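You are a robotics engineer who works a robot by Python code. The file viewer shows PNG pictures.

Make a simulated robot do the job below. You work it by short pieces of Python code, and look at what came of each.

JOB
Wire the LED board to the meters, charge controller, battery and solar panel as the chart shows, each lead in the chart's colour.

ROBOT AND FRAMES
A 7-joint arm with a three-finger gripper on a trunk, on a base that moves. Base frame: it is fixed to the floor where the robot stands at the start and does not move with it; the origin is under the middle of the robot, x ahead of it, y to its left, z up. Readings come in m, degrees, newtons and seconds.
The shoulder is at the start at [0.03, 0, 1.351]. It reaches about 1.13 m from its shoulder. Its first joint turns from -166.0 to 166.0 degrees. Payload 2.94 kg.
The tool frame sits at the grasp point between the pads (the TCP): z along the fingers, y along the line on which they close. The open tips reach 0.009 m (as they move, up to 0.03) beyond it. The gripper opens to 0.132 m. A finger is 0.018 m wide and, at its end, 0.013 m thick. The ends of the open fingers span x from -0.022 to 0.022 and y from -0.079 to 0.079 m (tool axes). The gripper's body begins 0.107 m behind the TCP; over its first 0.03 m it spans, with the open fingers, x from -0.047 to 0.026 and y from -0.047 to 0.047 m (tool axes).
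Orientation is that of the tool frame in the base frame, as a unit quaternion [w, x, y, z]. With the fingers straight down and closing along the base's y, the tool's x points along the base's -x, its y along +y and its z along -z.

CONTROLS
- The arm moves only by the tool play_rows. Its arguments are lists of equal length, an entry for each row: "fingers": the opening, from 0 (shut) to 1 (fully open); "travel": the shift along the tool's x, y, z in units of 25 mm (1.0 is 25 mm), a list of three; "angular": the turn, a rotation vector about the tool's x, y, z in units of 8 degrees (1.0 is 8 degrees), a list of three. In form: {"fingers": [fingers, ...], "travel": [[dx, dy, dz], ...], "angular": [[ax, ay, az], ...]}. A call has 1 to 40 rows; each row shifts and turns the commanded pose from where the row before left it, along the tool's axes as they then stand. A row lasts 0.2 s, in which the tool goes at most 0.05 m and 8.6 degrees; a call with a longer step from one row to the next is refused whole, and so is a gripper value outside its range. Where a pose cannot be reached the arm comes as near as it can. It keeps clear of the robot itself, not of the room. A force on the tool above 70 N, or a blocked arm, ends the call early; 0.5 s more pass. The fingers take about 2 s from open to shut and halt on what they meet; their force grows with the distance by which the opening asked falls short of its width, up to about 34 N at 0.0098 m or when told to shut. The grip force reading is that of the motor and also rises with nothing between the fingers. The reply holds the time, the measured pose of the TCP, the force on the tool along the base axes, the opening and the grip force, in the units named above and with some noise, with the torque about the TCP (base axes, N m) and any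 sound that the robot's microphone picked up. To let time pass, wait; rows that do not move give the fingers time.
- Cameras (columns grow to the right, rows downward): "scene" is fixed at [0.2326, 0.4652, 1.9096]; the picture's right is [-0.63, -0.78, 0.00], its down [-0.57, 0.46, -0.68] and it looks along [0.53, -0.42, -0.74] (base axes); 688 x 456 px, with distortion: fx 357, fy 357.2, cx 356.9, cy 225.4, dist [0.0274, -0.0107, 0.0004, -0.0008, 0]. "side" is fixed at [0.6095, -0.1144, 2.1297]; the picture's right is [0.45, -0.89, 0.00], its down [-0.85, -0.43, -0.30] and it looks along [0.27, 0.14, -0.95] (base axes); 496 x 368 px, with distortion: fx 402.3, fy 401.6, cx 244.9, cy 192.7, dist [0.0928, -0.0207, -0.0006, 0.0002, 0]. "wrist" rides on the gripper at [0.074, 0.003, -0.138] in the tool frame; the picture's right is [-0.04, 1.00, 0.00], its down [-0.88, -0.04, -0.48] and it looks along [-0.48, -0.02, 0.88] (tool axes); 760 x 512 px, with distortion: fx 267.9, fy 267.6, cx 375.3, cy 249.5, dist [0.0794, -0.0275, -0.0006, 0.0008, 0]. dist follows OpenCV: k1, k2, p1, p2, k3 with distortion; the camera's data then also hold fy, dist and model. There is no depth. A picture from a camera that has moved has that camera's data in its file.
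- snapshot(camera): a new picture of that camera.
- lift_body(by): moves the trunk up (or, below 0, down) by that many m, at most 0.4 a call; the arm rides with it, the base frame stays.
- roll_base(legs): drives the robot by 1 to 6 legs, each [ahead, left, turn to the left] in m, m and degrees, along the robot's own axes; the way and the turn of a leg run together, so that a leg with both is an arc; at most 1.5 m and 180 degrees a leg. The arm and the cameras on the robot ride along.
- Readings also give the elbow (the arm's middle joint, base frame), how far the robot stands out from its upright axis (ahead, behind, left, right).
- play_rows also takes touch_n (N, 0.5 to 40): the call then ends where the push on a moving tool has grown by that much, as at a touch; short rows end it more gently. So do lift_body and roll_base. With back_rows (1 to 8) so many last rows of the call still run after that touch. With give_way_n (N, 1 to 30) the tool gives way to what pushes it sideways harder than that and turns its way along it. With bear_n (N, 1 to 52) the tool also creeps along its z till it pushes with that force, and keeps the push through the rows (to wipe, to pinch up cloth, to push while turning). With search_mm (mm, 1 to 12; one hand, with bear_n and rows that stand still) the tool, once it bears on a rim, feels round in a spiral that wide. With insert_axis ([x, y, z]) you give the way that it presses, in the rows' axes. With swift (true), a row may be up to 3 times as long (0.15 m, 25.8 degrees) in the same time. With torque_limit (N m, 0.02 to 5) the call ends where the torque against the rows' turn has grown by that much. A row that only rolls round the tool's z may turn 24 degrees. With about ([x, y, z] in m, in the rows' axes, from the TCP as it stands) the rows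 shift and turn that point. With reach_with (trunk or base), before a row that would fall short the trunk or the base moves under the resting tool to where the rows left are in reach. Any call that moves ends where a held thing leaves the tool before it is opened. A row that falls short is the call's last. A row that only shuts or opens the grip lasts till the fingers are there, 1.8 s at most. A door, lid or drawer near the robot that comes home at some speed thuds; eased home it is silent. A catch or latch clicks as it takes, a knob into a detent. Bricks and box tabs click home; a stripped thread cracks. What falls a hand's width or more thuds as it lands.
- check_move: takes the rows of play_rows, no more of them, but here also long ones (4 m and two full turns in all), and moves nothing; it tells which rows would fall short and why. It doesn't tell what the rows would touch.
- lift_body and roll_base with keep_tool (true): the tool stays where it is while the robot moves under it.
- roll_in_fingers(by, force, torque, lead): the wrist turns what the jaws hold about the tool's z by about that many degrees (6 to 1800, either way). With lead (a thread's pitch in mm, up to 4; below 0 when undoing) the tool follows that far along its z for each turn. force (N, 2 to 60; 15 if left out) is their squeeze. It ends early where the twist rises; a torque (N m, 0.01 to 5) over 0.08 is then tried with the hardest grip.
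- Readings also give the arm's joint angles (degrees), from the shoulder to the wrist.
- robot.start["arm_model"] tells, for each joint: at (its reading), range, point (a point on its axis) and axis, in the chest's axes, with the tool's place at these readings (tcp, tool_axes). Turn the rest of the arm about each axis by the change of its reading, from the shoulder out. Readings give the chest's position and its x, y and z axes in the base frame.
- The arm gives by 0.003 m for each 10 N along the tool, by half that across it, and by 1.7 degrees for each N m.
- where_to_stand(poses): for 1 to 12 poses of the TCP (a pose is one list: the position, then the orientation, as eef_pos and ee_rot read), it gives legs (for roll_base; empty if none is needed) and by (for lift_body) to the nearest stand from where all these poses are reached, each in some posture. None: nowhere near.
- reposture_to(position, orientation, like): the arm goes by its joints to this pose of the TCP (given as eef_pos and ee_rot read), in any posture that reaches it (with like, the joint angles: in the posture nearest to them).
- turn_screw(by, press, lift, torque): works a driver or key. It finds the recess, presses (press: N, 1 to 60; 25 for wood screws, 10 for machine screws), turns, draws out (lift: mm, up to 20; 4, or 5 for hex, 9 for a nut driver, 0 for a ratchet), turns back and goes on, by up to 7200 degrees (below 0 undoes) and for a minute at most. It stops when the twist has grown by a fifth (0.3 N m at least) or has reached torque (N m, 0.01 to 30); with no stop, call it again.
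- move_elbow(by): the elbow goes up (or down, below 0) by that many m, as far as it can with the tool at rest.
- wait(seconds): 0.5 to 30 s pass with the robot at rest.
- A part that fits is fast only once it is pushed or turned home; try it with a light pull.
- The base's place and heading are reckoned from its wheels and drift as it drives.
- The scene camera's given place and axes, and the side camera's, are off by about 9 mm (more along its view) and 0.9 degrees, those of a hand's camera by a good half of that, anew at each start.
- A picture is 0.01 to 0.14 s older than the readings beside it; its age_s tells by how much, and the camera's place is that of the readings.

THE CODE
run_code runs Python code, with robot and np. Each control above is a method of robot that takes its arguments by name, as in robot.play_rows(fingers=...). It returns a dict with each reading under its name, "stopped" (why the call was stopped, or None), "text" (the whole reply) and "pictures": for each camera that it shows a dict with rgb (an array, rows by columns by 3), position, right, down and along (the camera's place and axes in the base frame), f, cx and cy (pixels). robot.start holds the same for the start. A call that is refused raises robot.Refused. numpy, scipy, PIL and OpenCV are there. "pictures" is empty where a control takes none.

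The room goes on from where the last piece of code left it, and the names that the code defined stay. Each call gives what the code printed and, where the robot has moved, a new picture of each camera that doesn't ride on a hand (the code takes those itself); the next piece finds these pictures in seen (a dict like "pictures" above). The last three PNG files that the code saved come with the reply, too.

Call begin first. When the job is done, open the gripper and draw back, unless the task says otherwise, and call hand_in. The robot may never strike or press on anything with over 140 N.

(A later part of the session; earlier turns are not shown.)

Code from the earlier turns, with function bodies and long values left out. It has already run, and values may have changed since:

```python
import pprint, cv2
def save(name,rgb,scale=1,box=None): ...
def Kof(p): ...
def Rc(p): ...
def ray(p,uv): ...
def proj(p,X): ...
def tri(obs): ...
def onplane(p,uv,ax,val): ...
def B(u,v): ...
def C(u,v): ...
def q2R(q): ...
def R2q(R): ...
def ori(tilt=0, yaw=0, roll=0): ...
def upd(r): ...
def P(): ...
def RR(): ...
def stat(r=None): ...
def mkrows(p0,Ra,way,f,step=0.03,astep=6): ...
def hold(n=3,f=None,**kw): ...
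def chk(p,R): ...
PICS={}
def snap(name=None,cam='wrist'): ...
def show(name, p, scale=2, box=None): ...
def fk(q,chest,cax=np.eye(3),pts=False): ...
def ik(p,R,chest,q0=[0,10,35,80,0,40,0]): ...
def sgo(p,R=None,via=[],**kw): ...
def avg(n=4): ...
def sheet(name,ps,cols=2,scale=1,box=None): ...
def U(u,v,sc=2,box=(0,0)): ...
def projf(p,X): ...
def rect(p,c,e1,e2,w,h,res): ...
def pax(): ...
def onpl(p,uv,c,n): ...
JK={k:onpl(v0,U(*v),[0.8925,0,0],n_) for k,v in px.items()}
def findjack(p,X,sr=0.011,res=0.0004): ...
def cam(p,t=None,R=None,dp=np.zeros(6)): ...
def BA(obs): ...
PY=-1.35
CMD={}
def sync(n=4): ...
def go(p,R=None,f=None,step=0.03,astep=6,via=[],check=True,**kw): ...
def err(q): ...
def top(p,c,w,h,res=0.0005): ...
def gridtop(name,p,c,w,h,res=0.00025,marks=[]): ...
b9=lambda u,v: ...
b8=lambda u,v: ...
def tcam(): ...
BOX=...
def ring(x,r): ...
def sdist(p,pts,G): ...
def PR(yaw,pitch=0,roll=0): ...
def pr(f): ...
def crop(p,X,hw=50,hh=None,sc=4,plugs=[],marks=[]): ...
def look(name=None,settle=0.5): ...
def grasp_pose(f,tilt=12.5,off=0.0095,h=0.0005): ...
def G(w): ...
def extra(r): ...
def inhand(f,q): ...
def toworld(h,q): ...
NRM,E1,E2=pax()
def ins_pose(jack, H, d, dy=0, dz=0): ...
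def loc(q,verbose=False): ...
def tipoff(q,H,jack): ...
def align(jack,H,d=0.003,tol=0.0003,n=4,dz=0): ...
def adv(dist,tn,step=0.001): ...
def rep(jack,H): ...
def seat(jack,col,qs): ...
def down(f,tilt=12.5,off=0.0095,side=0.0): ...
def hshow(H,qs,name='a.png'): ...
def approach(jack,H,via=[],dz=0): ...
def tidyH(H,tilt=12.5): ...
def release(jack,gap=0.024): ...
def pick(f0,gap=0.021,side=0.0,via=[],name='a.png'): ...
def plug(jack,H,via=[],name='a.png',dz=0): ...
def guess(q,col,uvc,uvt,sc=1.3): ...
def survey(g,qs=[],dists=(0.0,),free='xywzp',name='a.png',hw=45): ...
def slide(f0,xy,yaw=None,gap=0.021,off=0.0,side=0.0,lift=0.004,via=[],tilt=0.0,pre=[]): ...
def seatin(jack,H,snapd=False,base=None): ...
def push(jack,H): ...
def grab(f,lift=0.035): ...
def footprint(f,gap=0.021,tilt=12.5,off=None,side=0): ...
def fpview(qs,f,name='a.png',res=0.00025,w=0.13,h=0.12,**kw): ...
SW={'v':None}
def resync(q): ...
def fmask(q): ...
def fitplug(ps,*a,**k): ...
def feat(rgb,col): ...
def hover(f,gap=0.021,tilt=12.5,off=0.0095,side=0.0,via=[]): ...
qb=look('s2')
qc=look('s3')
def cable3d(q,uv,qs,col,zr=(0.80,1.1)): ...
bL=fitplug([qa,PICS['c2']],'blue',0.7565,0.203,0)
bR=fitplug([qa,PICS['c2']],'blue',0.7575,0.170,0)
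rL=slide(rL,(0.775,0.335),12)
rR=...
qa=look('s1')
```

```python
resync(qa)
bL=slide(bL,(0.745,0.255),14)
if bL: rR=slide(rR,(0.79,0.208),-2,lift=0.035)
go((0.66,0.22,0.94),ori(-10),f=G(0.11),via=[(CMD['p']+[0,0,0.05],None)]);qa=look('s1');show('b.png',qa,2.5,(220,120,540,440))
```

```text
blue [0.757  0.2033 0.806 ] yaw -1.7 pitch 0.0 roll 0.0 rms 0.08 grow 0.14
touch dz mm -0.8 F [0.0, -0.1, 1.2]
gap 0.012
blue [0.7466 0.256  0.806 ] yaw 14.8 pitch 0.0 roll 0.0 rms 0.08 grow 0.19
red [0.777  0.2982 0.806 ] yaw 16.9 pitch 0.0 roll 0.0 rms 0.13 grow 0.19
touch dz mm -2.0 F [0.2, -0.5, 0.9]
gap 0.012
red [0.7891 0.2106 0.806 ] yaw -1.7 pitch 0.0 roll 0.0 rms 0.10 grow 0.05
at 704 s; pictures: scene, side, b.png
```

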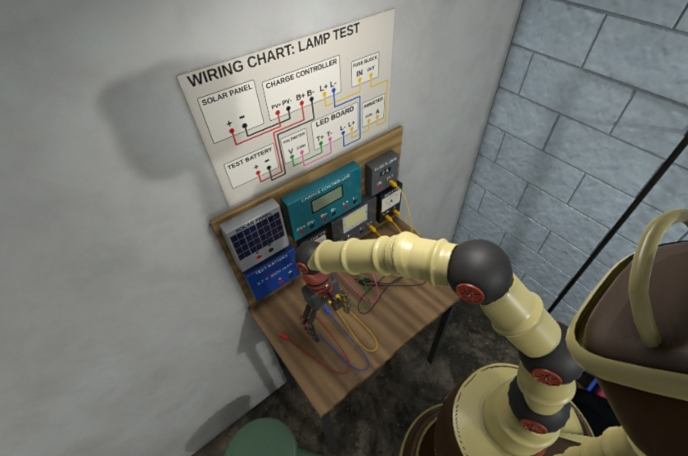

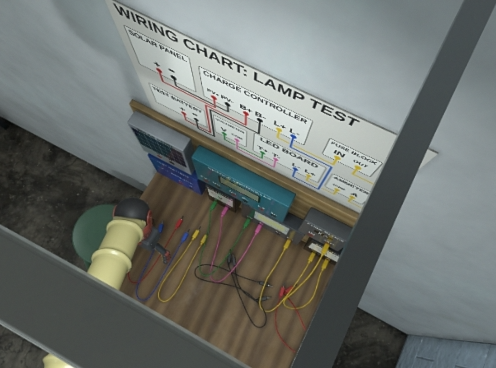

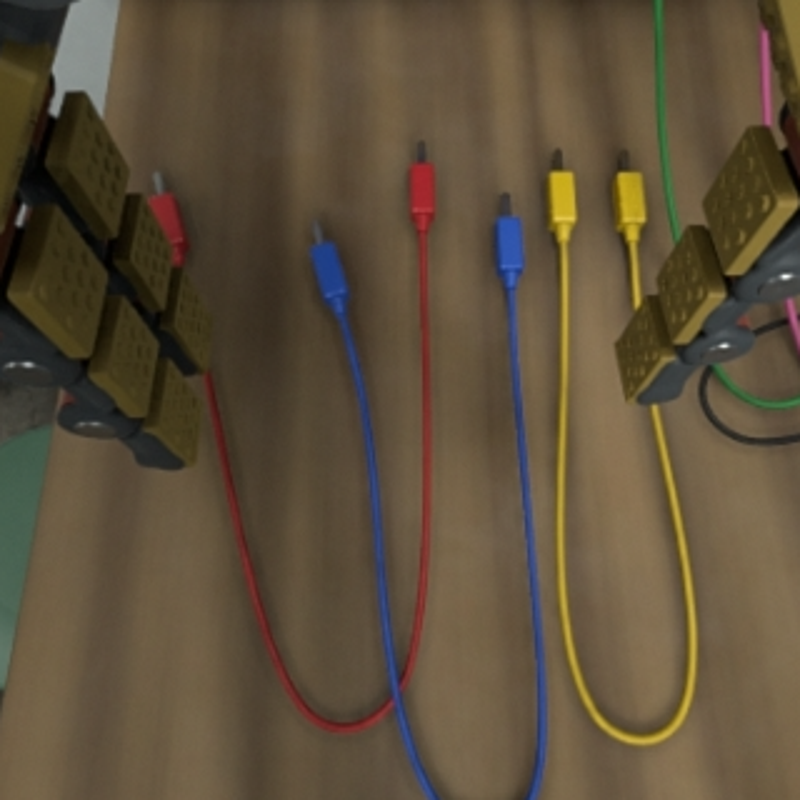

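```python
resync(qa)
bR=fitplug([qa],'blue',0.758,0.170,-2);pr(bR)
H=pick(bR,gap=0.018,name='c.png')
if H:
    ok=plug('L-',H,via=[((0.76,0.165,1.08),ori(12.5,PY)),((0.80,0.02,1.05),None),((0.805,-0.10,0.99),None)]);print(ok)
    if ok:
        go((0.79,-0.09,1.0),ori(5));go((0.72,0.15,1.0),ori(0),f=G(0.11),via=[((0.76,0.0,1.02),None)]);qa=look('s1');resync(qa);show('b.png',qa,1.3)
```

```text
blue [0.7582 0.1696 0.806 ] yaw -2.1 pitch 0.0 roll 0.0 rms 0.07 grow 0.05
blue [0.7582 0.1708 0.806 ] yaw -1.3 pitch 0.0 roll 0.0 rms 0.08 grow 0.12
touch dz mm -1.4 F [0.6, 0.9, 0.7]
in hand [-11.6   0.5  30.6] shift -0.6 corr 0.97 gap 0.0118 gf 33.9
tidy [-11.7   0.5  30.8]
no jacks seen
off [ 1.8 -1.6 -1.4]
no jacks seen
off [ 3.7  0.1 -0.3]
no jacks seen
tip [-5.8  0.  -0.9] F [-1.2, -2.5, -2.4] T [-0.06, 0.13, -0.11] gap 0.0118
[(8.4, 0), (6.1, 0), (7.7, 1), (7.6, 1), (11.9, 1), (14.7, 1)]
no jacks seen
tip [-18.5   1.   -2.2] F [-13.9, -3.5, 1.3] T [-0.07, 0.29, -0.09] gap 0.0118
F before opening [-5.1, -1.7, -1.8]
[] gap 0.0234
True
at 773 s; pictures: scene, side, c.png, a.png, b.png
```

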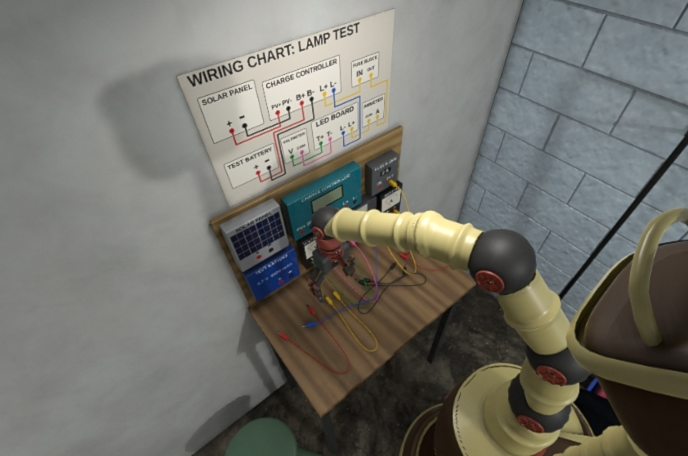

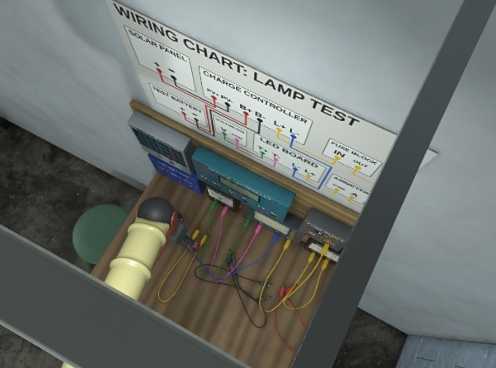

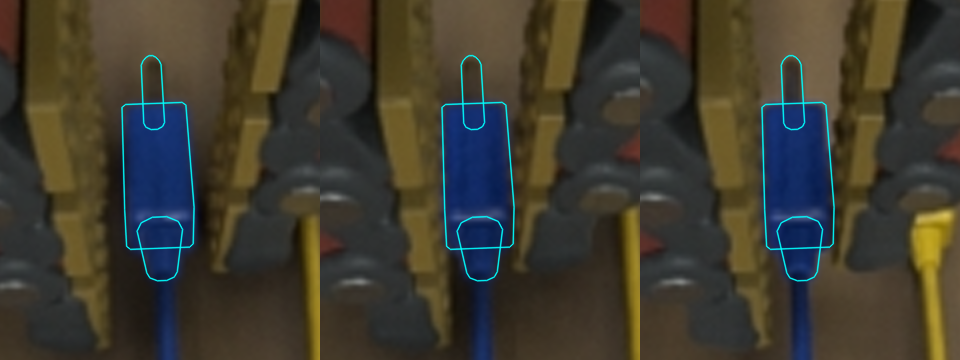

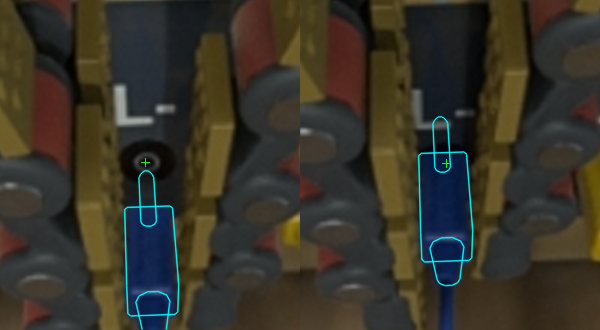

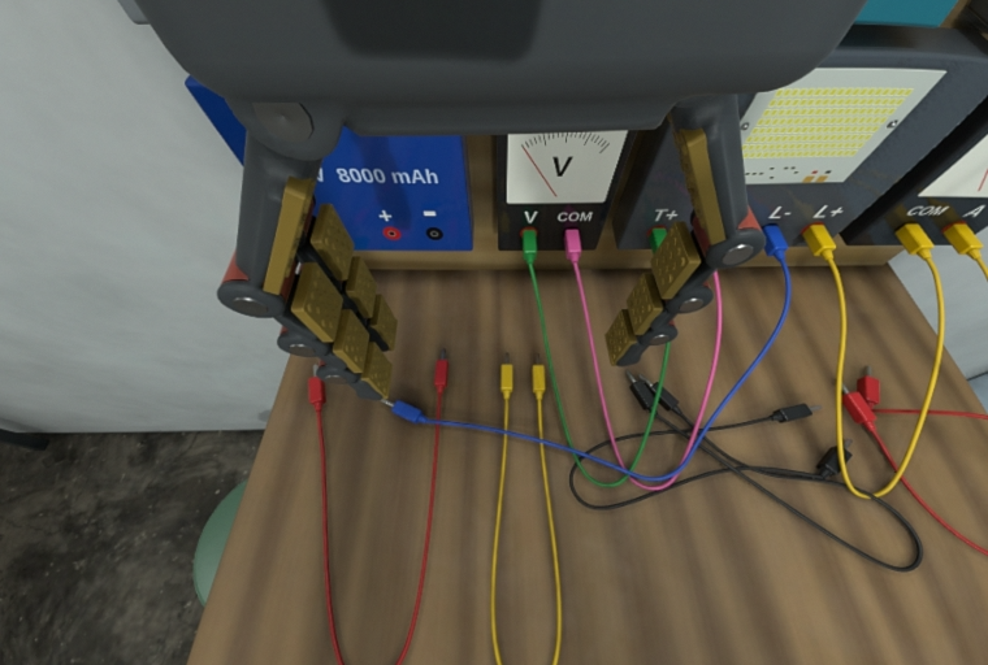

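```python
COL={'V':'green','T+':'green','VCOM':'pink','T-':'pink','L-':'blue','L+':'yellow','ACOM':'yellow','A':'yellow','OUT':'yellow','IN':'yellow','CL+':'yellow','CL-':'blue','Bat+':'red','B+':'red','S+':'red','PV+':'red','Bat-':'black','B-':'black','S-':'black','PV-':'black'}
def ideal(j): return dict(c=JK[j]-NRM*0.013,R=PR(PY))
def gapfit(j,qs):
    out=[]
    for q in qs:
        c=ideal(j)['c'];uv=projf(q,c)
        m=fmask(q);uvs=np.round(projf(q,BOX@PR(PY).T+c)).astype(int)
        if uvs.min()<12 or uvs[:,0].max()>748 or uvs[:,1].max()>400 or not m[uvs[:,1],uvs[:,0]].all(): continue
        f=fitplug([q],COL[j],c[0],c[1],PY,z=c[2],free='xy');out.append((round(-(f['c']-c)@NRM*1000,1),round(f['rms'],2)))
    return out
go((0.79,0.22,0.99),ori(10),f=0.0);hold(3);v1=loc(look())
go((0.79,0.04,0.99),ori(10));v2=loc(look())
go((0.79,-0.09,0.99),ori(10));v3=loc(look())
go((0.64,-0.15,0.99),ori(25),via=[((0.66,-0.09,1.0),None)]);v4=loc(look())
for j in ['V','VCOM','T+','T-','L-','L+','ACOM','A']: print(j,gapfit(j,[v1,v2,v3,v4]))
save('a.png',np.vstack([np.hstack([crop(v,JK[j]-NRM*0.01,25,25,6,plugs=[]) for j,v in row]) for row in ([('V',v1),('VCOM',v1),('T+',v3),('T-',v2)],[('L-',v2),('L+',v2),('ACOM',v3),('A',v3)])]))
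show('b.png',v4,1.3)
```

```text
V [(np.float64(1.6), 0.14), (np.float64(1.8), 0.15), (np.float64(1.7), 0.15), (np.float64(2.8), 0.18)]
VCOM [(np.float64(-4.4), 0.23), (np.float64(12.6), 0.37), (np.float64(-3.8), 0.22), (np.float64(-3.5), 0.28)]
T+ [(np.float64(1.1), 0.12), (np.float64(1.3), 0.12), (np.float64(3.0), 0.11)]
T- [(np.float64(-1.1), 0.14), (np.float64(-1.5), 0.14), (np.float64(2.9), 0.22), (np.float64(-1.3), 0.16)]
L- [(np.float64(-1.4), 0.14), (np.float64(-1.9), 0.13)]
L+ [(np.float64(1.1), 0.16), (np.float64(2.4), 0.21)]
ACOM [(np.float64(0.5), 0.14), (np.float64(1.5), 0.13)]
A [(np.float64(0.2), 0.15), (np.float64(0.1), 0.13), (np.float64(0.9), 0.13)]
at 784 s; pictures: scene, side, a.png, b.png
```

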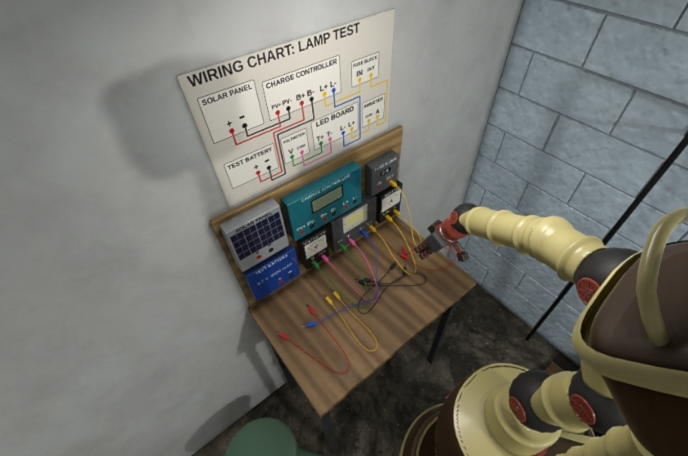

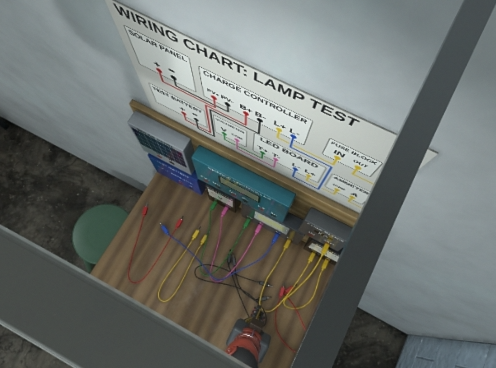

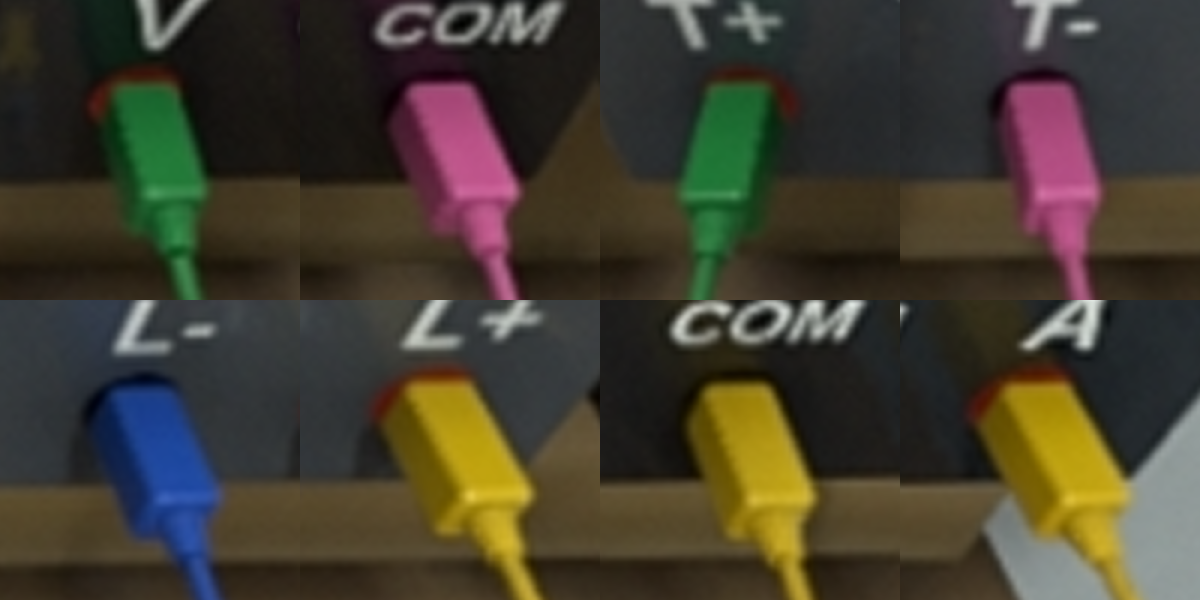

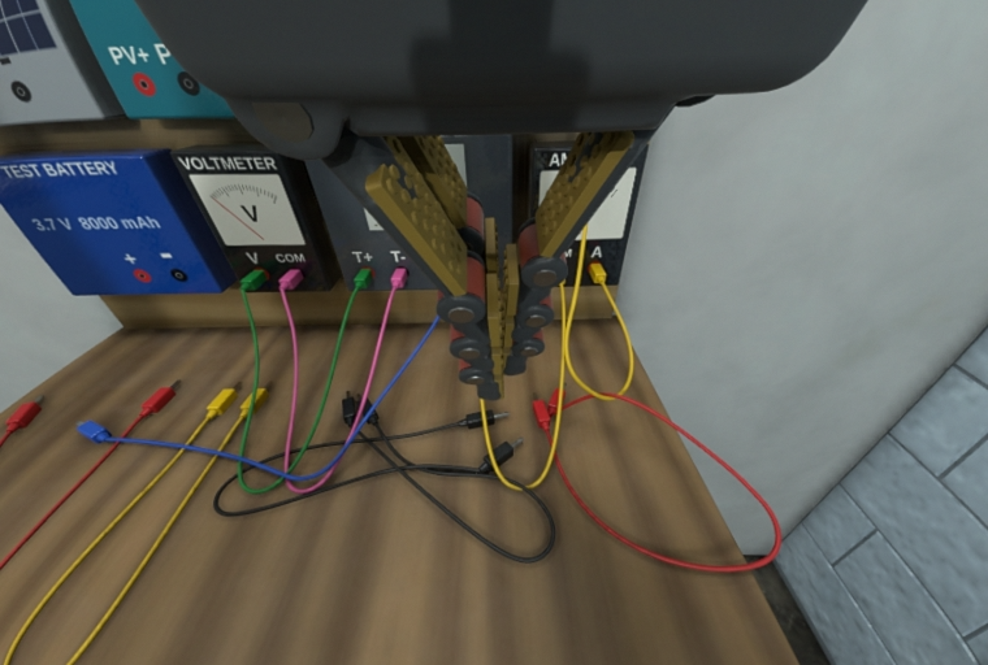

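```python
g=guess(qa,'blue',(406,411),(384,402));print(g)
go((0.735,0.21,0.93),ori(8,60),f=G(0.04),via=[((0.66,0.0,1.02),ori(10))]);qb=look('s2');resync(qb)
f0=fitplug([qa,qb],'blue',*g['c'][:2],g['yaw']);pr(f0);pr(fitplug([qb],'blue',*f0['c'][:2],f0['yaw']))
fpview([qb],f0);save('b.png',crop(qb,f0['c'],50,50,4,plugs=[f0]))
```

```text
{'col': 'blue', 'c': array([0.7498, 0.2423, 0.807 ]), 'yaw': 65.70829536115305}
blue [0.749  0.2417 0.806 ] yaw 64.0 pitch 0.0 roll 0.0 rms 0.11 grow 0.27
blue [0.7487 0.2418 0.806 ] yaw 63.9 pitch 0.0 roll 0.0 rms 0.09 grow 0.30
at 788 s; pictures: scene, side, a.png, b.png
```

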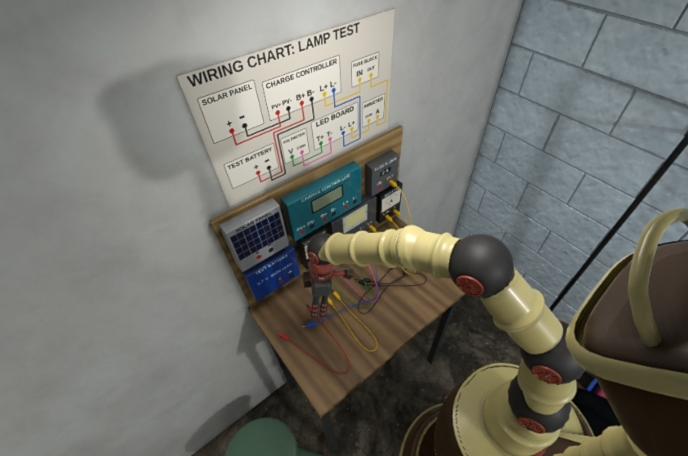

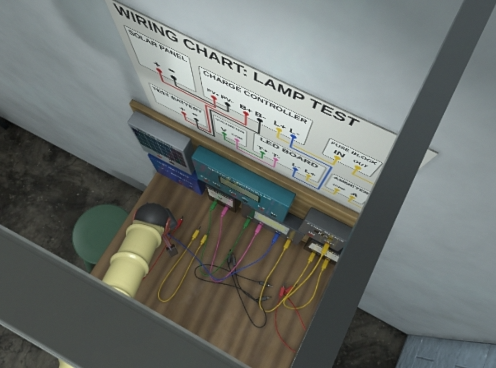

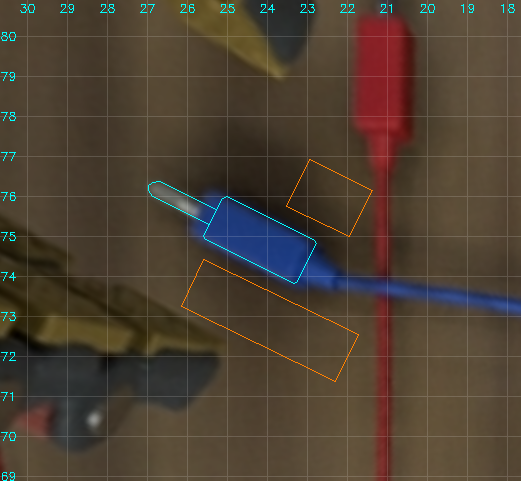

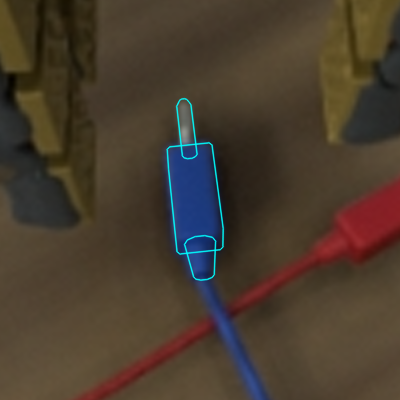

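```python
H=pick(f0,gap=0.019,name='c.png')
if H:
    ok=plug('CL-',H,via=[((0.75,0.19,1.0),ori(12.5,40)),((0.78,0.02,1.10),ori(12.5,PY))]);print(ok)
    if ok:
        go((0.78,-0.04,1.16),ori(5));go((0.72,0.13,1.0),ori(0),f=G(0.11),via=[((0.72,0.12,1.15),None)]);qa=look('s1');resync(qa);show('b.png',qa,1.3)
```

```text
blue [0.7494 0.2408 0.806 ] yaw 63.9 pitch 0.0 roll 0.0 rms 0.10 grow 0.26
touch dz mm -2.1 F [0.1, -1.2, 1.8]
in hand [-10.3   0.5  30.4] shift -0.0 corr 0.92 gap 0.0119 gf 34.5
tidy [-10.4   0.5  30.5]
off [ 5.8  0.9 -1. ]
off [ 3.9 -0.2 -0.4]
tip [-4.9  0.3 -0.7] F [-0.1, -0.7, -0.2] T [-0.02, -0.01, 0.01] gap 0.0119
[(8.1, 1), (8.6, 1), (9.3, 1), (14.1, 1), (19.7, 1)]
tip [-18.    0.2  -0.8] F [-19.9, 1.8, 0.8] T [0.0, 0.41, 0.12] gap 0.0119
F before opening [1.3, 1.4, -3.1]
[] gap 0.0238
True
at 852 s; pictures: scene, side, c.png, a.png, b.png
```

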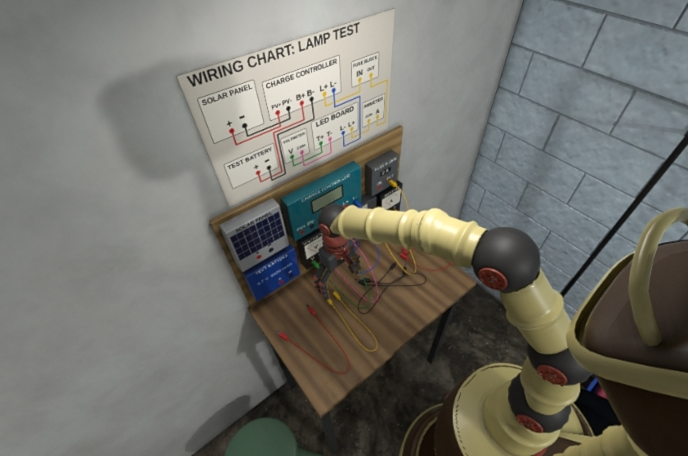

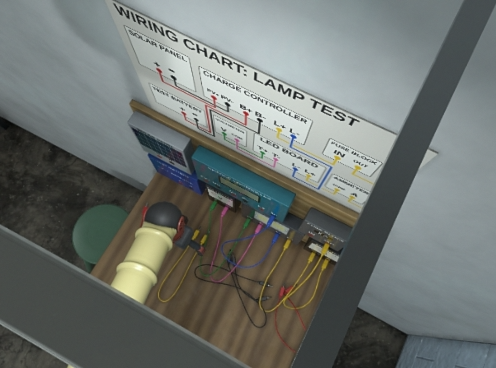

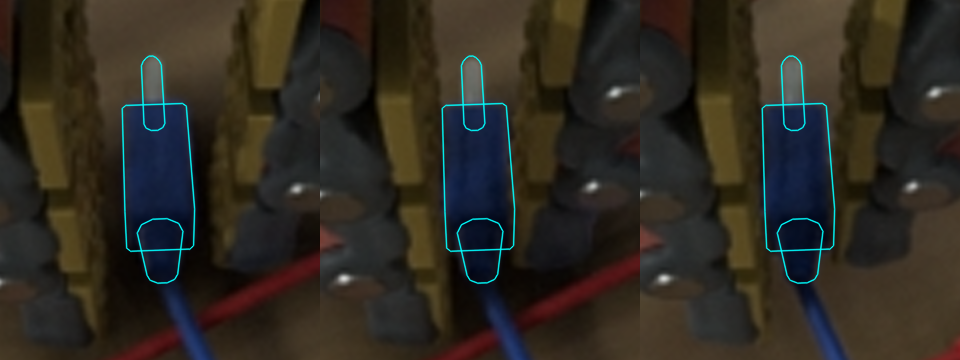

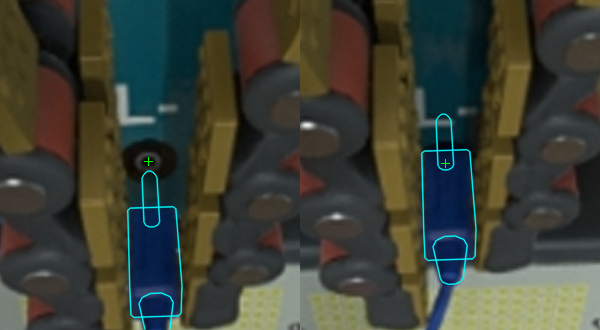

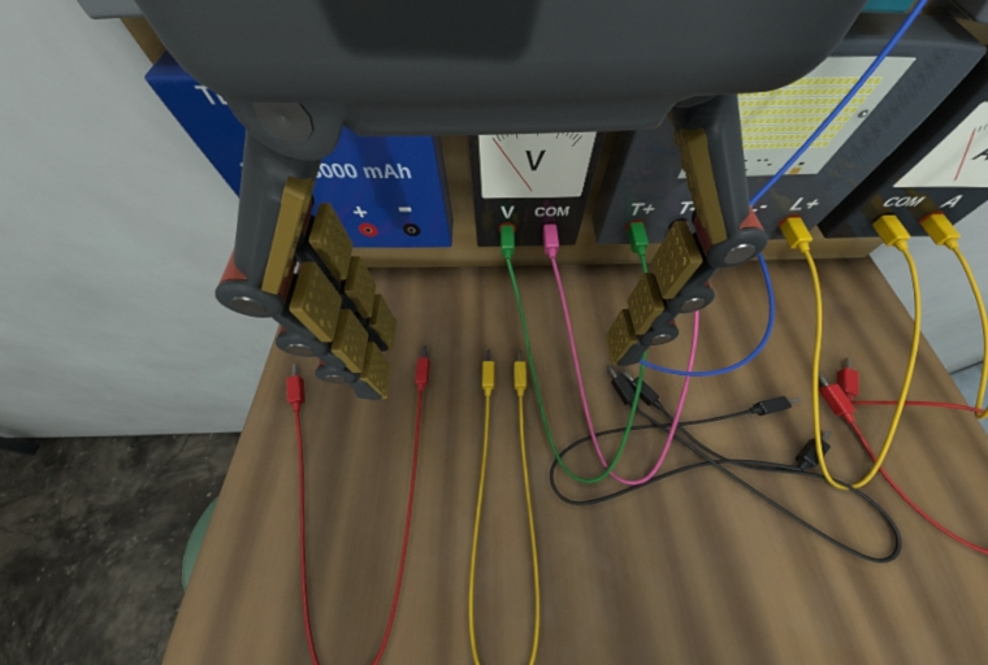

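```python
f0=fitplug([qa],'yellow',0.783,0.110,0);pr(f0)
for uv in [(521,330),(533,380),(545,430)]: print(cable3d(qa,U(*uv,1.3),[v1,v2,v4],'green',(0.8,0.92)))
SW['v']=(0,0.022)
H=pick(f0,gap=0.019,name='c.png')
if H:
    ok=plug('CL+',H,via=[((0.75,0.125,0.95),ori(12.5,PY)),((0.76,0.10,1.12),None),((0.79,-0.02,1.125),None)]);print(ok)
    if ok:
        go((0.78,0.0,1.17),ori(5));go((0.71,0.20,1.0),ori(0),f=G(0.11),via=[((0.71,0.20,1.16),None)]);qa=look('s1');resync(qa);show('b.png',qa,1.3)
```

```text
yellow [0.7805 0.1092 0.806 ] yaw -3.1 pitch 0.0 roll 0.0 rms 0.09 grow 0.17
(array([0.8127, 0.1077, 0.844 ]), np.float64(0.38))
(array([0.7681, 0.0979, 0.822 ]), np.float64(0.48))
(array([0.7227, 0.0895, 0.8075]), np.float64(0.45))
yellow [0.7813 0.1095 0.806 ] yaw -2.6 pitch 0.0 roll 0.0 rms 0.08 grow 0.16
touch dz mm -1.3 F [0.7, 0.2, 0.8]
in hand [-11.1   0.5  30.9] shift 1.0 corr 0.97 gap 0.012 gf 33.8
tidy [-11.1   0.5  31. ]
off [ 5.4 -0.4 -1.1]
off [4.1 0.4 0.8]
off [ 4.  -1.1  0.5]
tip [-5.2  0.1 -0.5] F [-0.3, 2.8, -0.3] T [0.08, 0.07, 0.12] gap 0.012
[(7.4, 0), (8.0, 1), (8.1, 1), (11.5, 1), (17.7, 1)]
tip [-17.9   0.2  -0.6] F [-17.1, 1.6, -0.6] T [0.06, 0.42, 0.05] gap 0.012
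F before opening [-2.4, 1.7, -0.8]
[] gap 0.0234
True
at 917 s; pictures: scene, side, c.png, a.png, b.png
```

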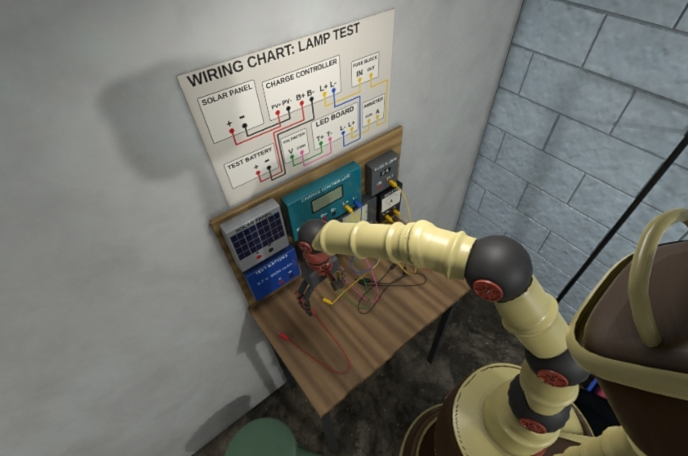

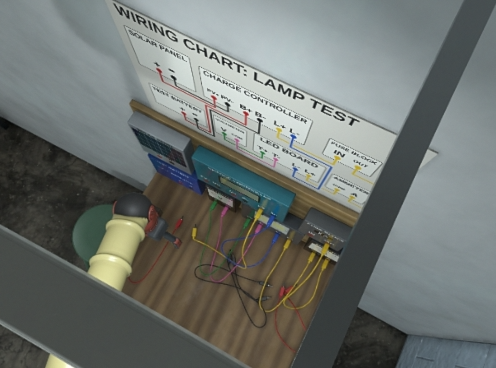

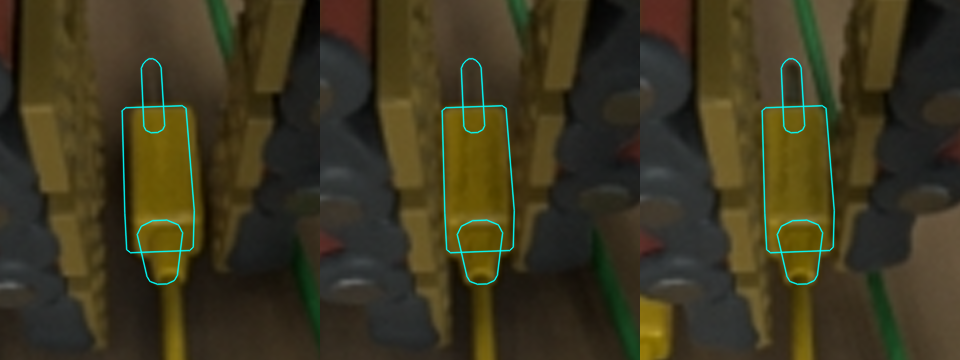

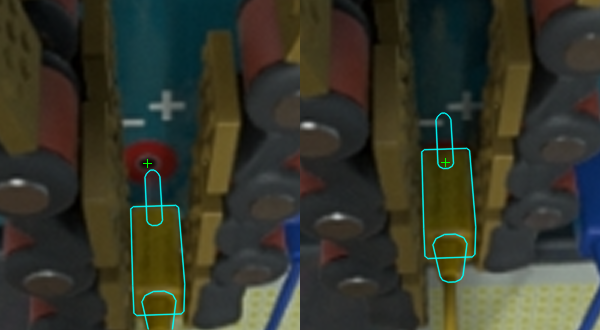

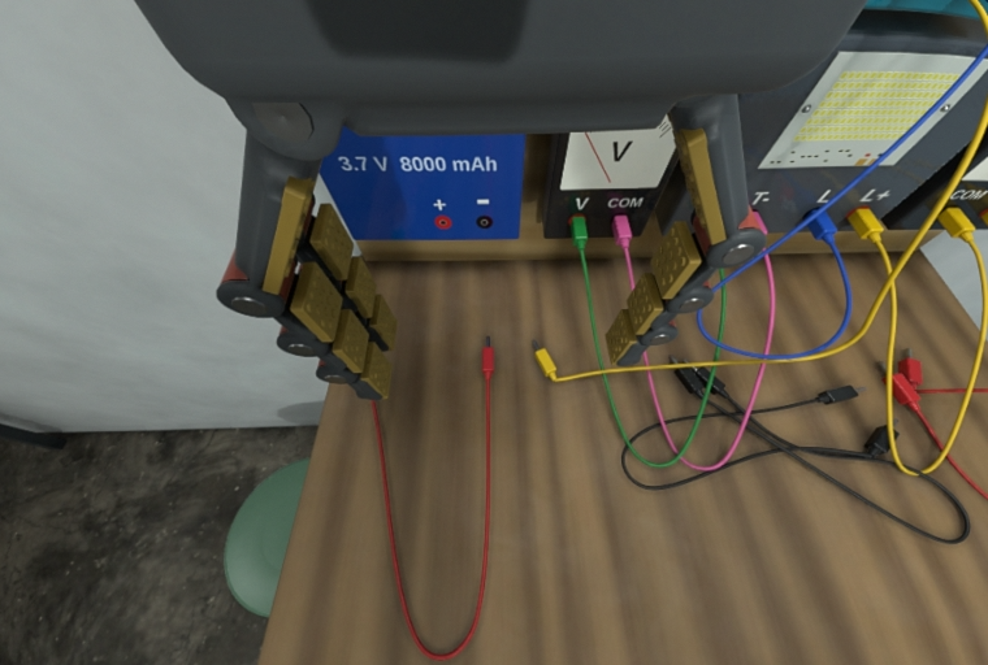

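```python
g=guess(qa,'yellow',(545,361),(533,340));print(g)
go((0.76,0.27,0.90),ori(0,0),f=G(0.021));qb=look('s2')
go((0.765,0.14,0.91),ori(12.5,g['yaw']));qc=look('s3')
f0=survey(g,[qa,qb,qc],free='xyzwpr')
```

```text
{'col': 'yellow', 'c': array([0.7848, 0.1489, 0.807 ]), 'yaw': 21.47979334227395}
yellow [0.7839 0.1486 0.806 ] yaw 22.0 pitch 0.0 roll 0.0 rms 0.16 grow 0.10
yellow [0.7839 0.1485 0.8062] yaw 21.9 pitch 0.3 roll -6.5 rms 0.16 grow 0.10
at 920 s; pictures: scene, side, a.png
```

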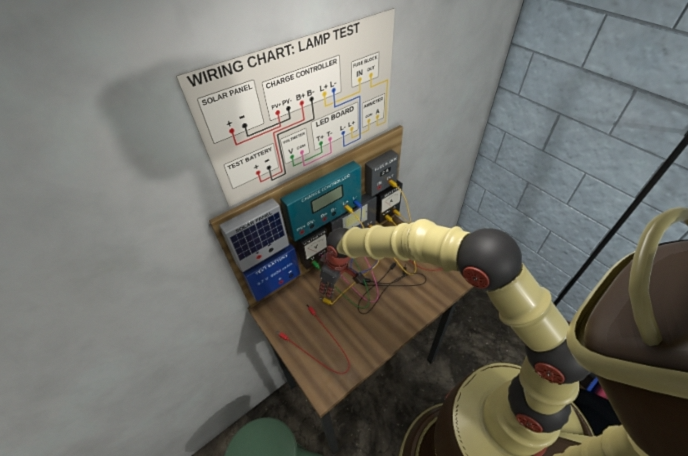

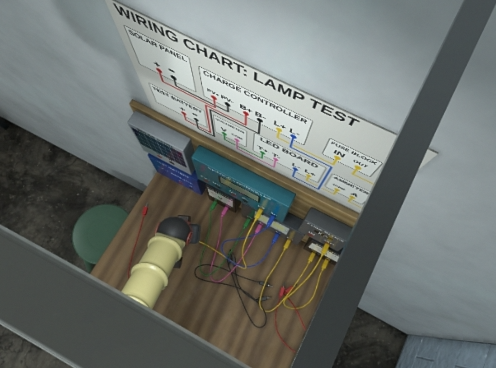

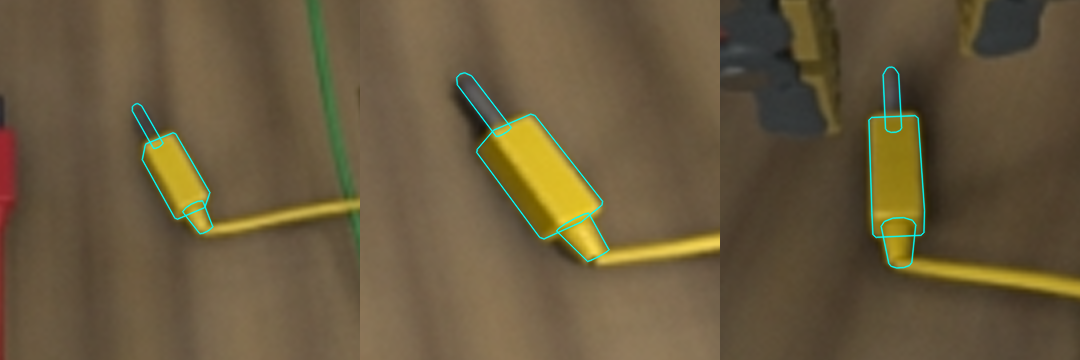

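```python
resync(qc)
H=pick(f0,gap=0.019,name='c.png')
if H:
    ok=plug('IN',H,via=[((0.72,0.14,1.0),ori(12.5,15)),((0.67,0.02,1.15),ori(12.5,PY)),((0.70,-0.16,1.17),None),((0.78,-0.18,1.135),None)]);print(ok)
    if ok:
        go((0.74,-0.17,1.20),ori(10));go((0.60,-0.08,1.06),ori(15),f=G(0.132),via=[((0.60,-0.10,1.19),None)]);qa=look('s1');resync(qa);show('b.png',qa,1.8)
```

```text
yellow [0.7841 0.1501 0.806 ] yaw 21.3 pitch 0.0 roll 0.0 rms 0.17 grow 0.14
touch dz mm -1.2 F [-0.1, 0.4, 0.7]
in hand [-11.6   0.5  29.9] shift 1.0 corr 0.85 gap 0.0119 gf 34.1
tidy [-11.8   0.5  30.3]
off [ 3.  -1.7 -0.5]
off [ 4.2  0.1 -0.5]
tip [-5.3  0.3 -0.5] F [-1.3, -1.0, -1.2] T [-0.02, 0.1, -0.04] gap 0.0119
[(11.5, 0), (6.5, 1), (7.6, 1), (10.9, 1), (17.0, 1)]
tip [-17.2   0.2  -0.6] F [-16.5, 1.7, 1.3] T [-0.04, 0.32, 0.13] gap 0.0119
F before opening [-3.2, -0.8, -1.3]
[] gap 0.0236
True
at 991 s; pictures: scene, side, c.png, a.png, b.png
```

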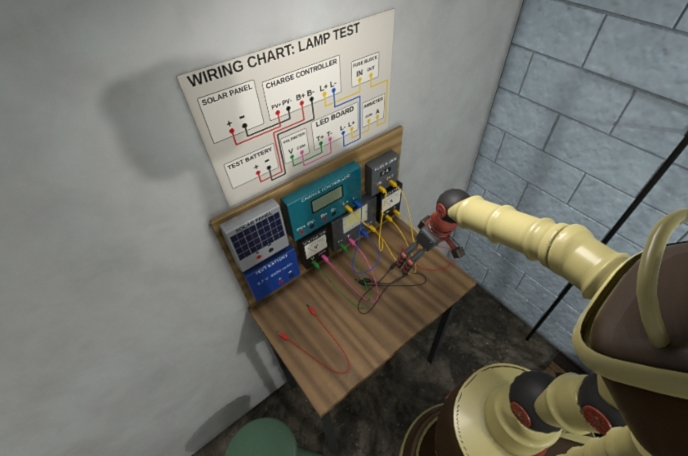

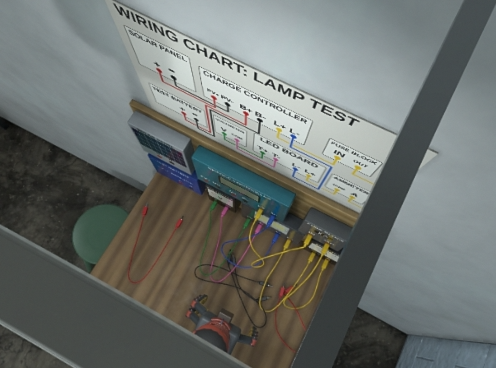

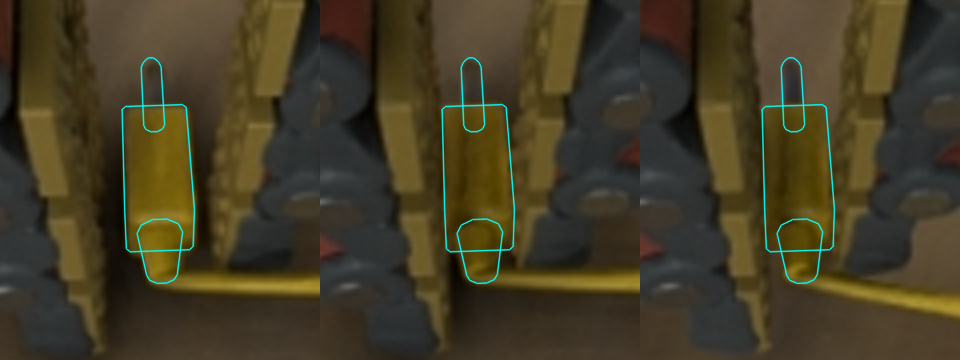

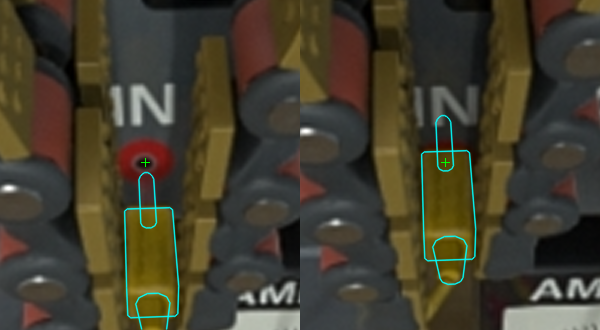

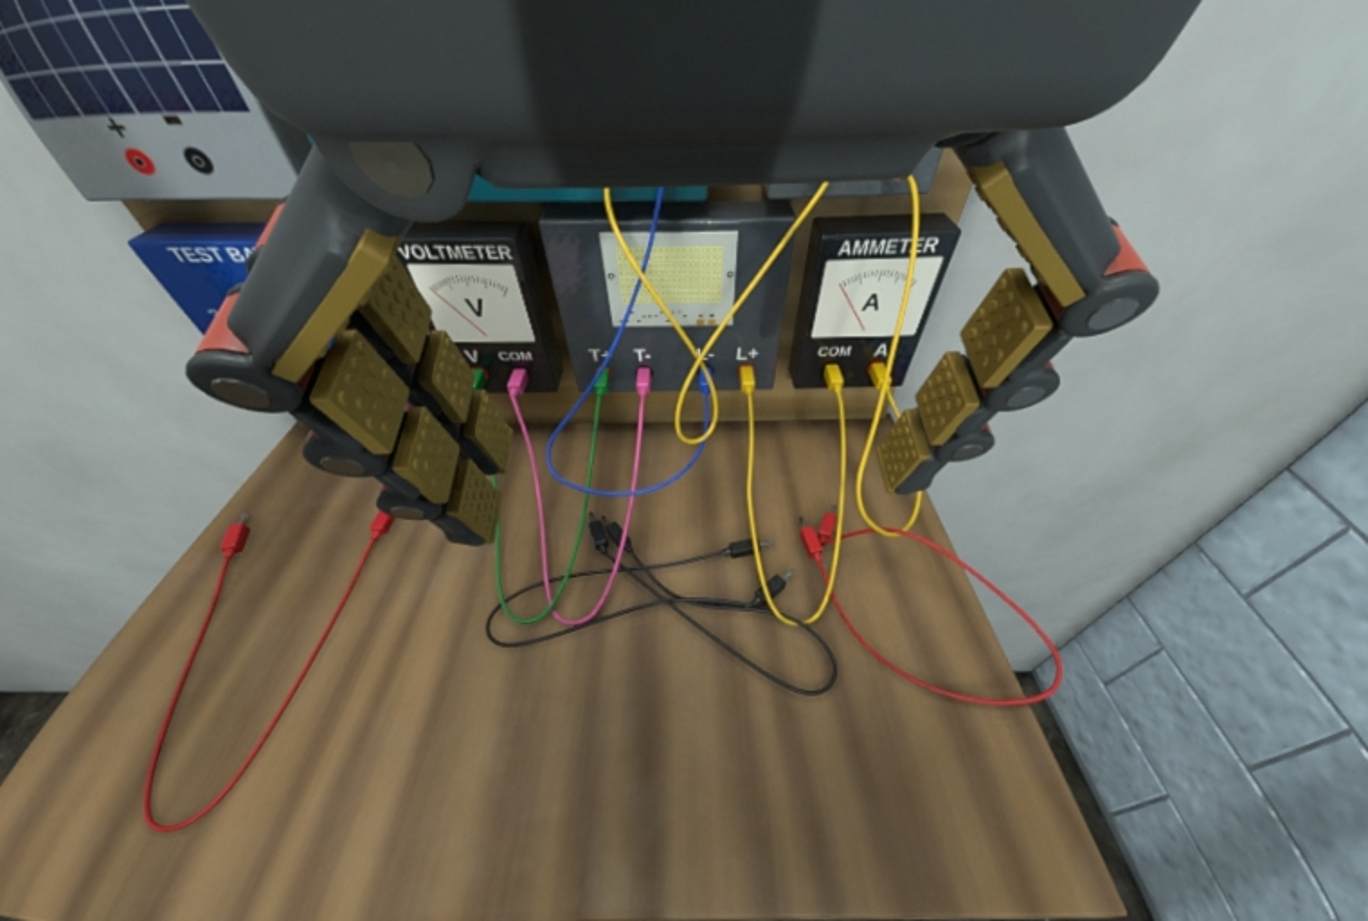

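```python
go((0.645,-0.09,0.87),ori(0),f=G(0.09),via=[((0.60,-0.09,0.9),ori(5))],step=0.015);qa=look('s1');resync(qa)
show('a.png',qa,4,(190,160,560,400))
go((0.635,0.02,0.87),ori(0),step=0.015);qb=look('s2')
show('b.png',qb,4,(220,160,590,400))
```

```text
at 998 s; pictures: scene, side, a.png, b.png
```

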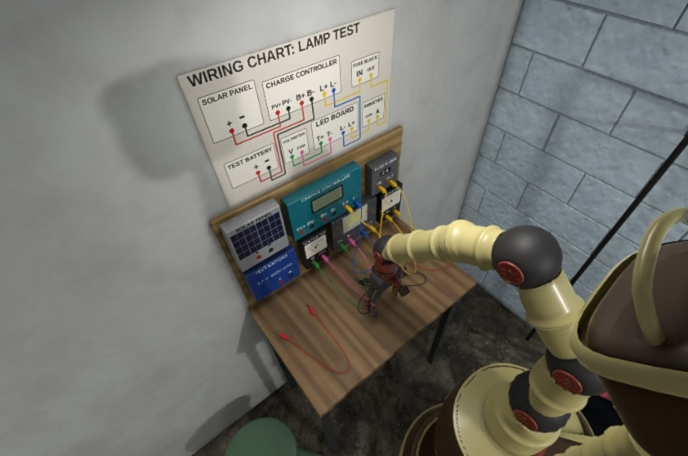

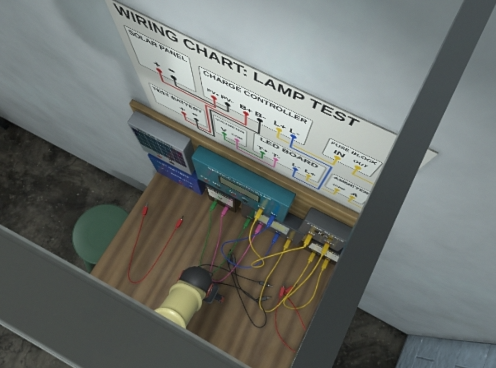

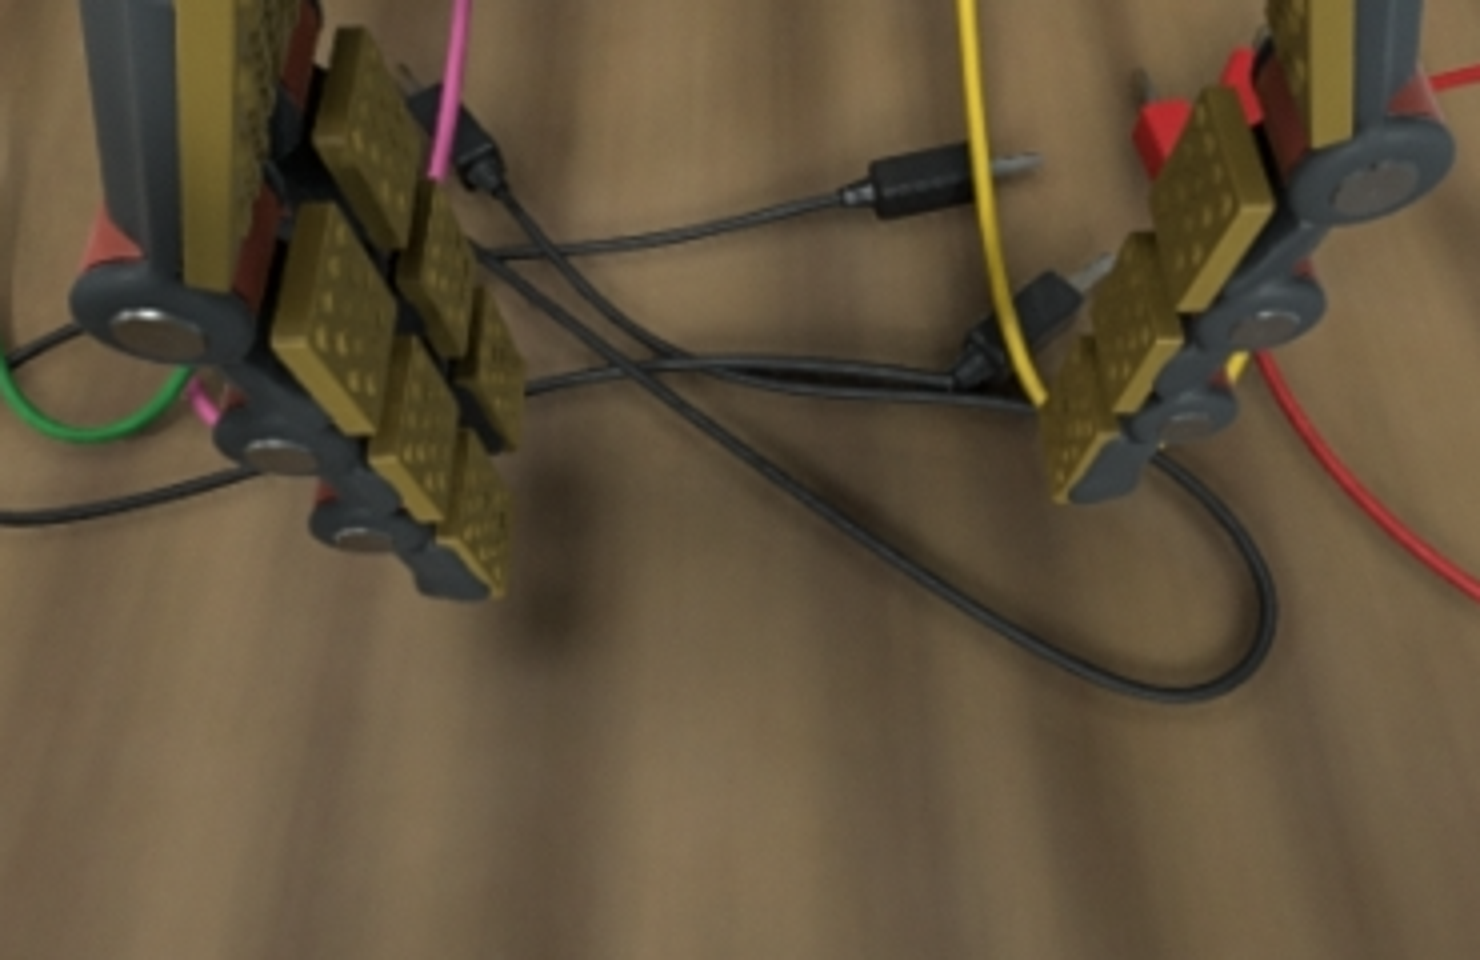

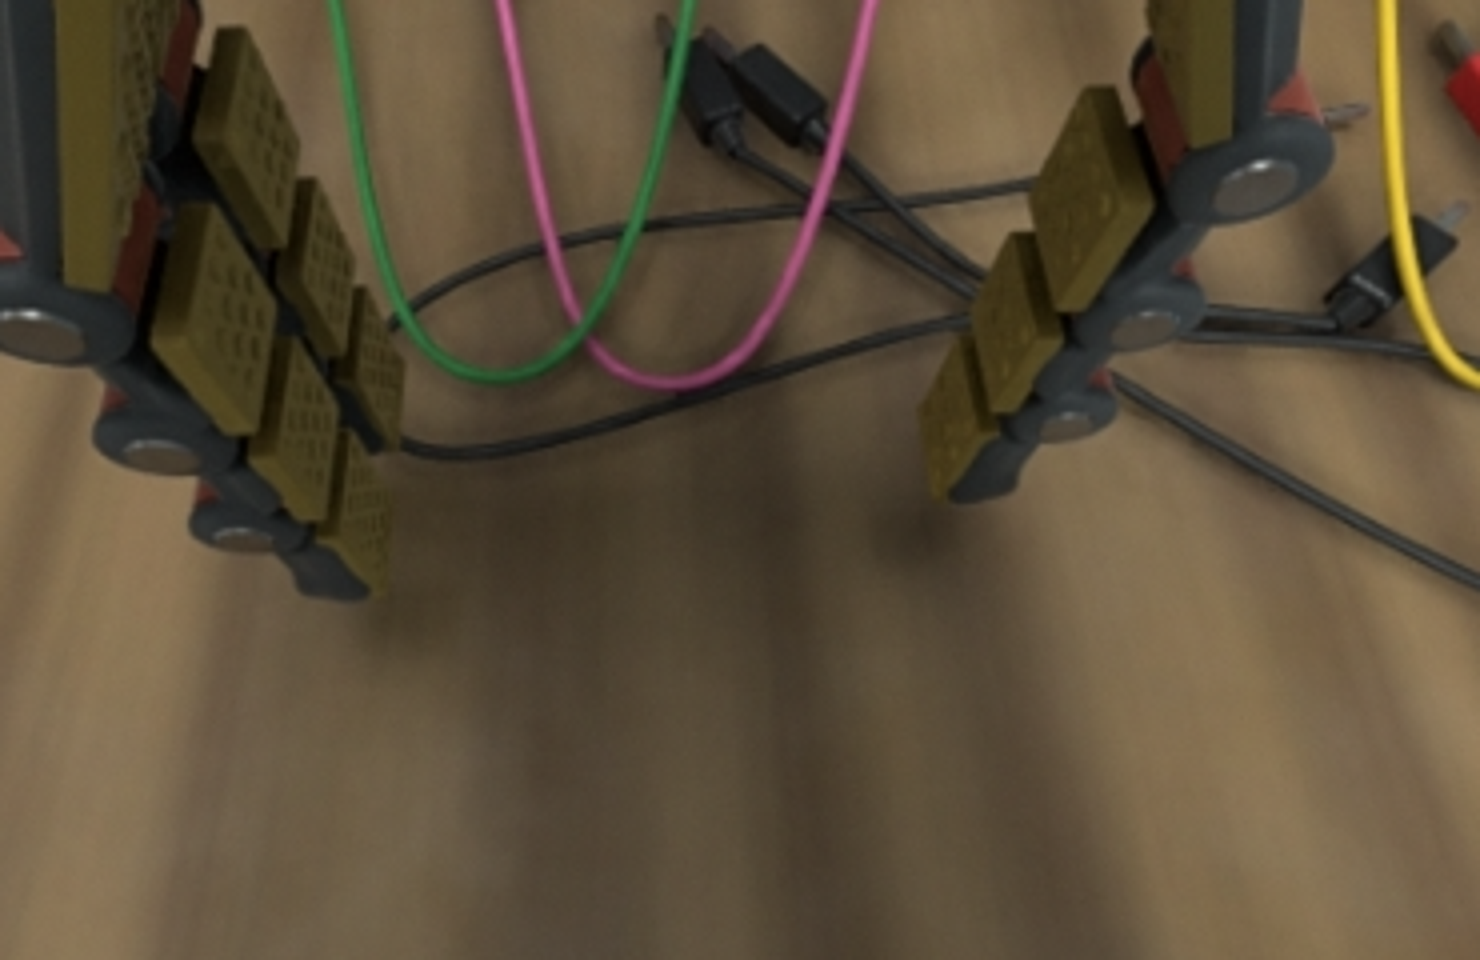

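```python
go((0.60,-0.10,0.93),ori(-8),f=G(0.132),step=0.02);qa=look('s1');resync(qa)
gridtop('a.png',qa,(0.67,-0.06,0.802),0.40,0.24,0.0004)
```

```text
at 1000 s; pictures: scene, side, a.png
```

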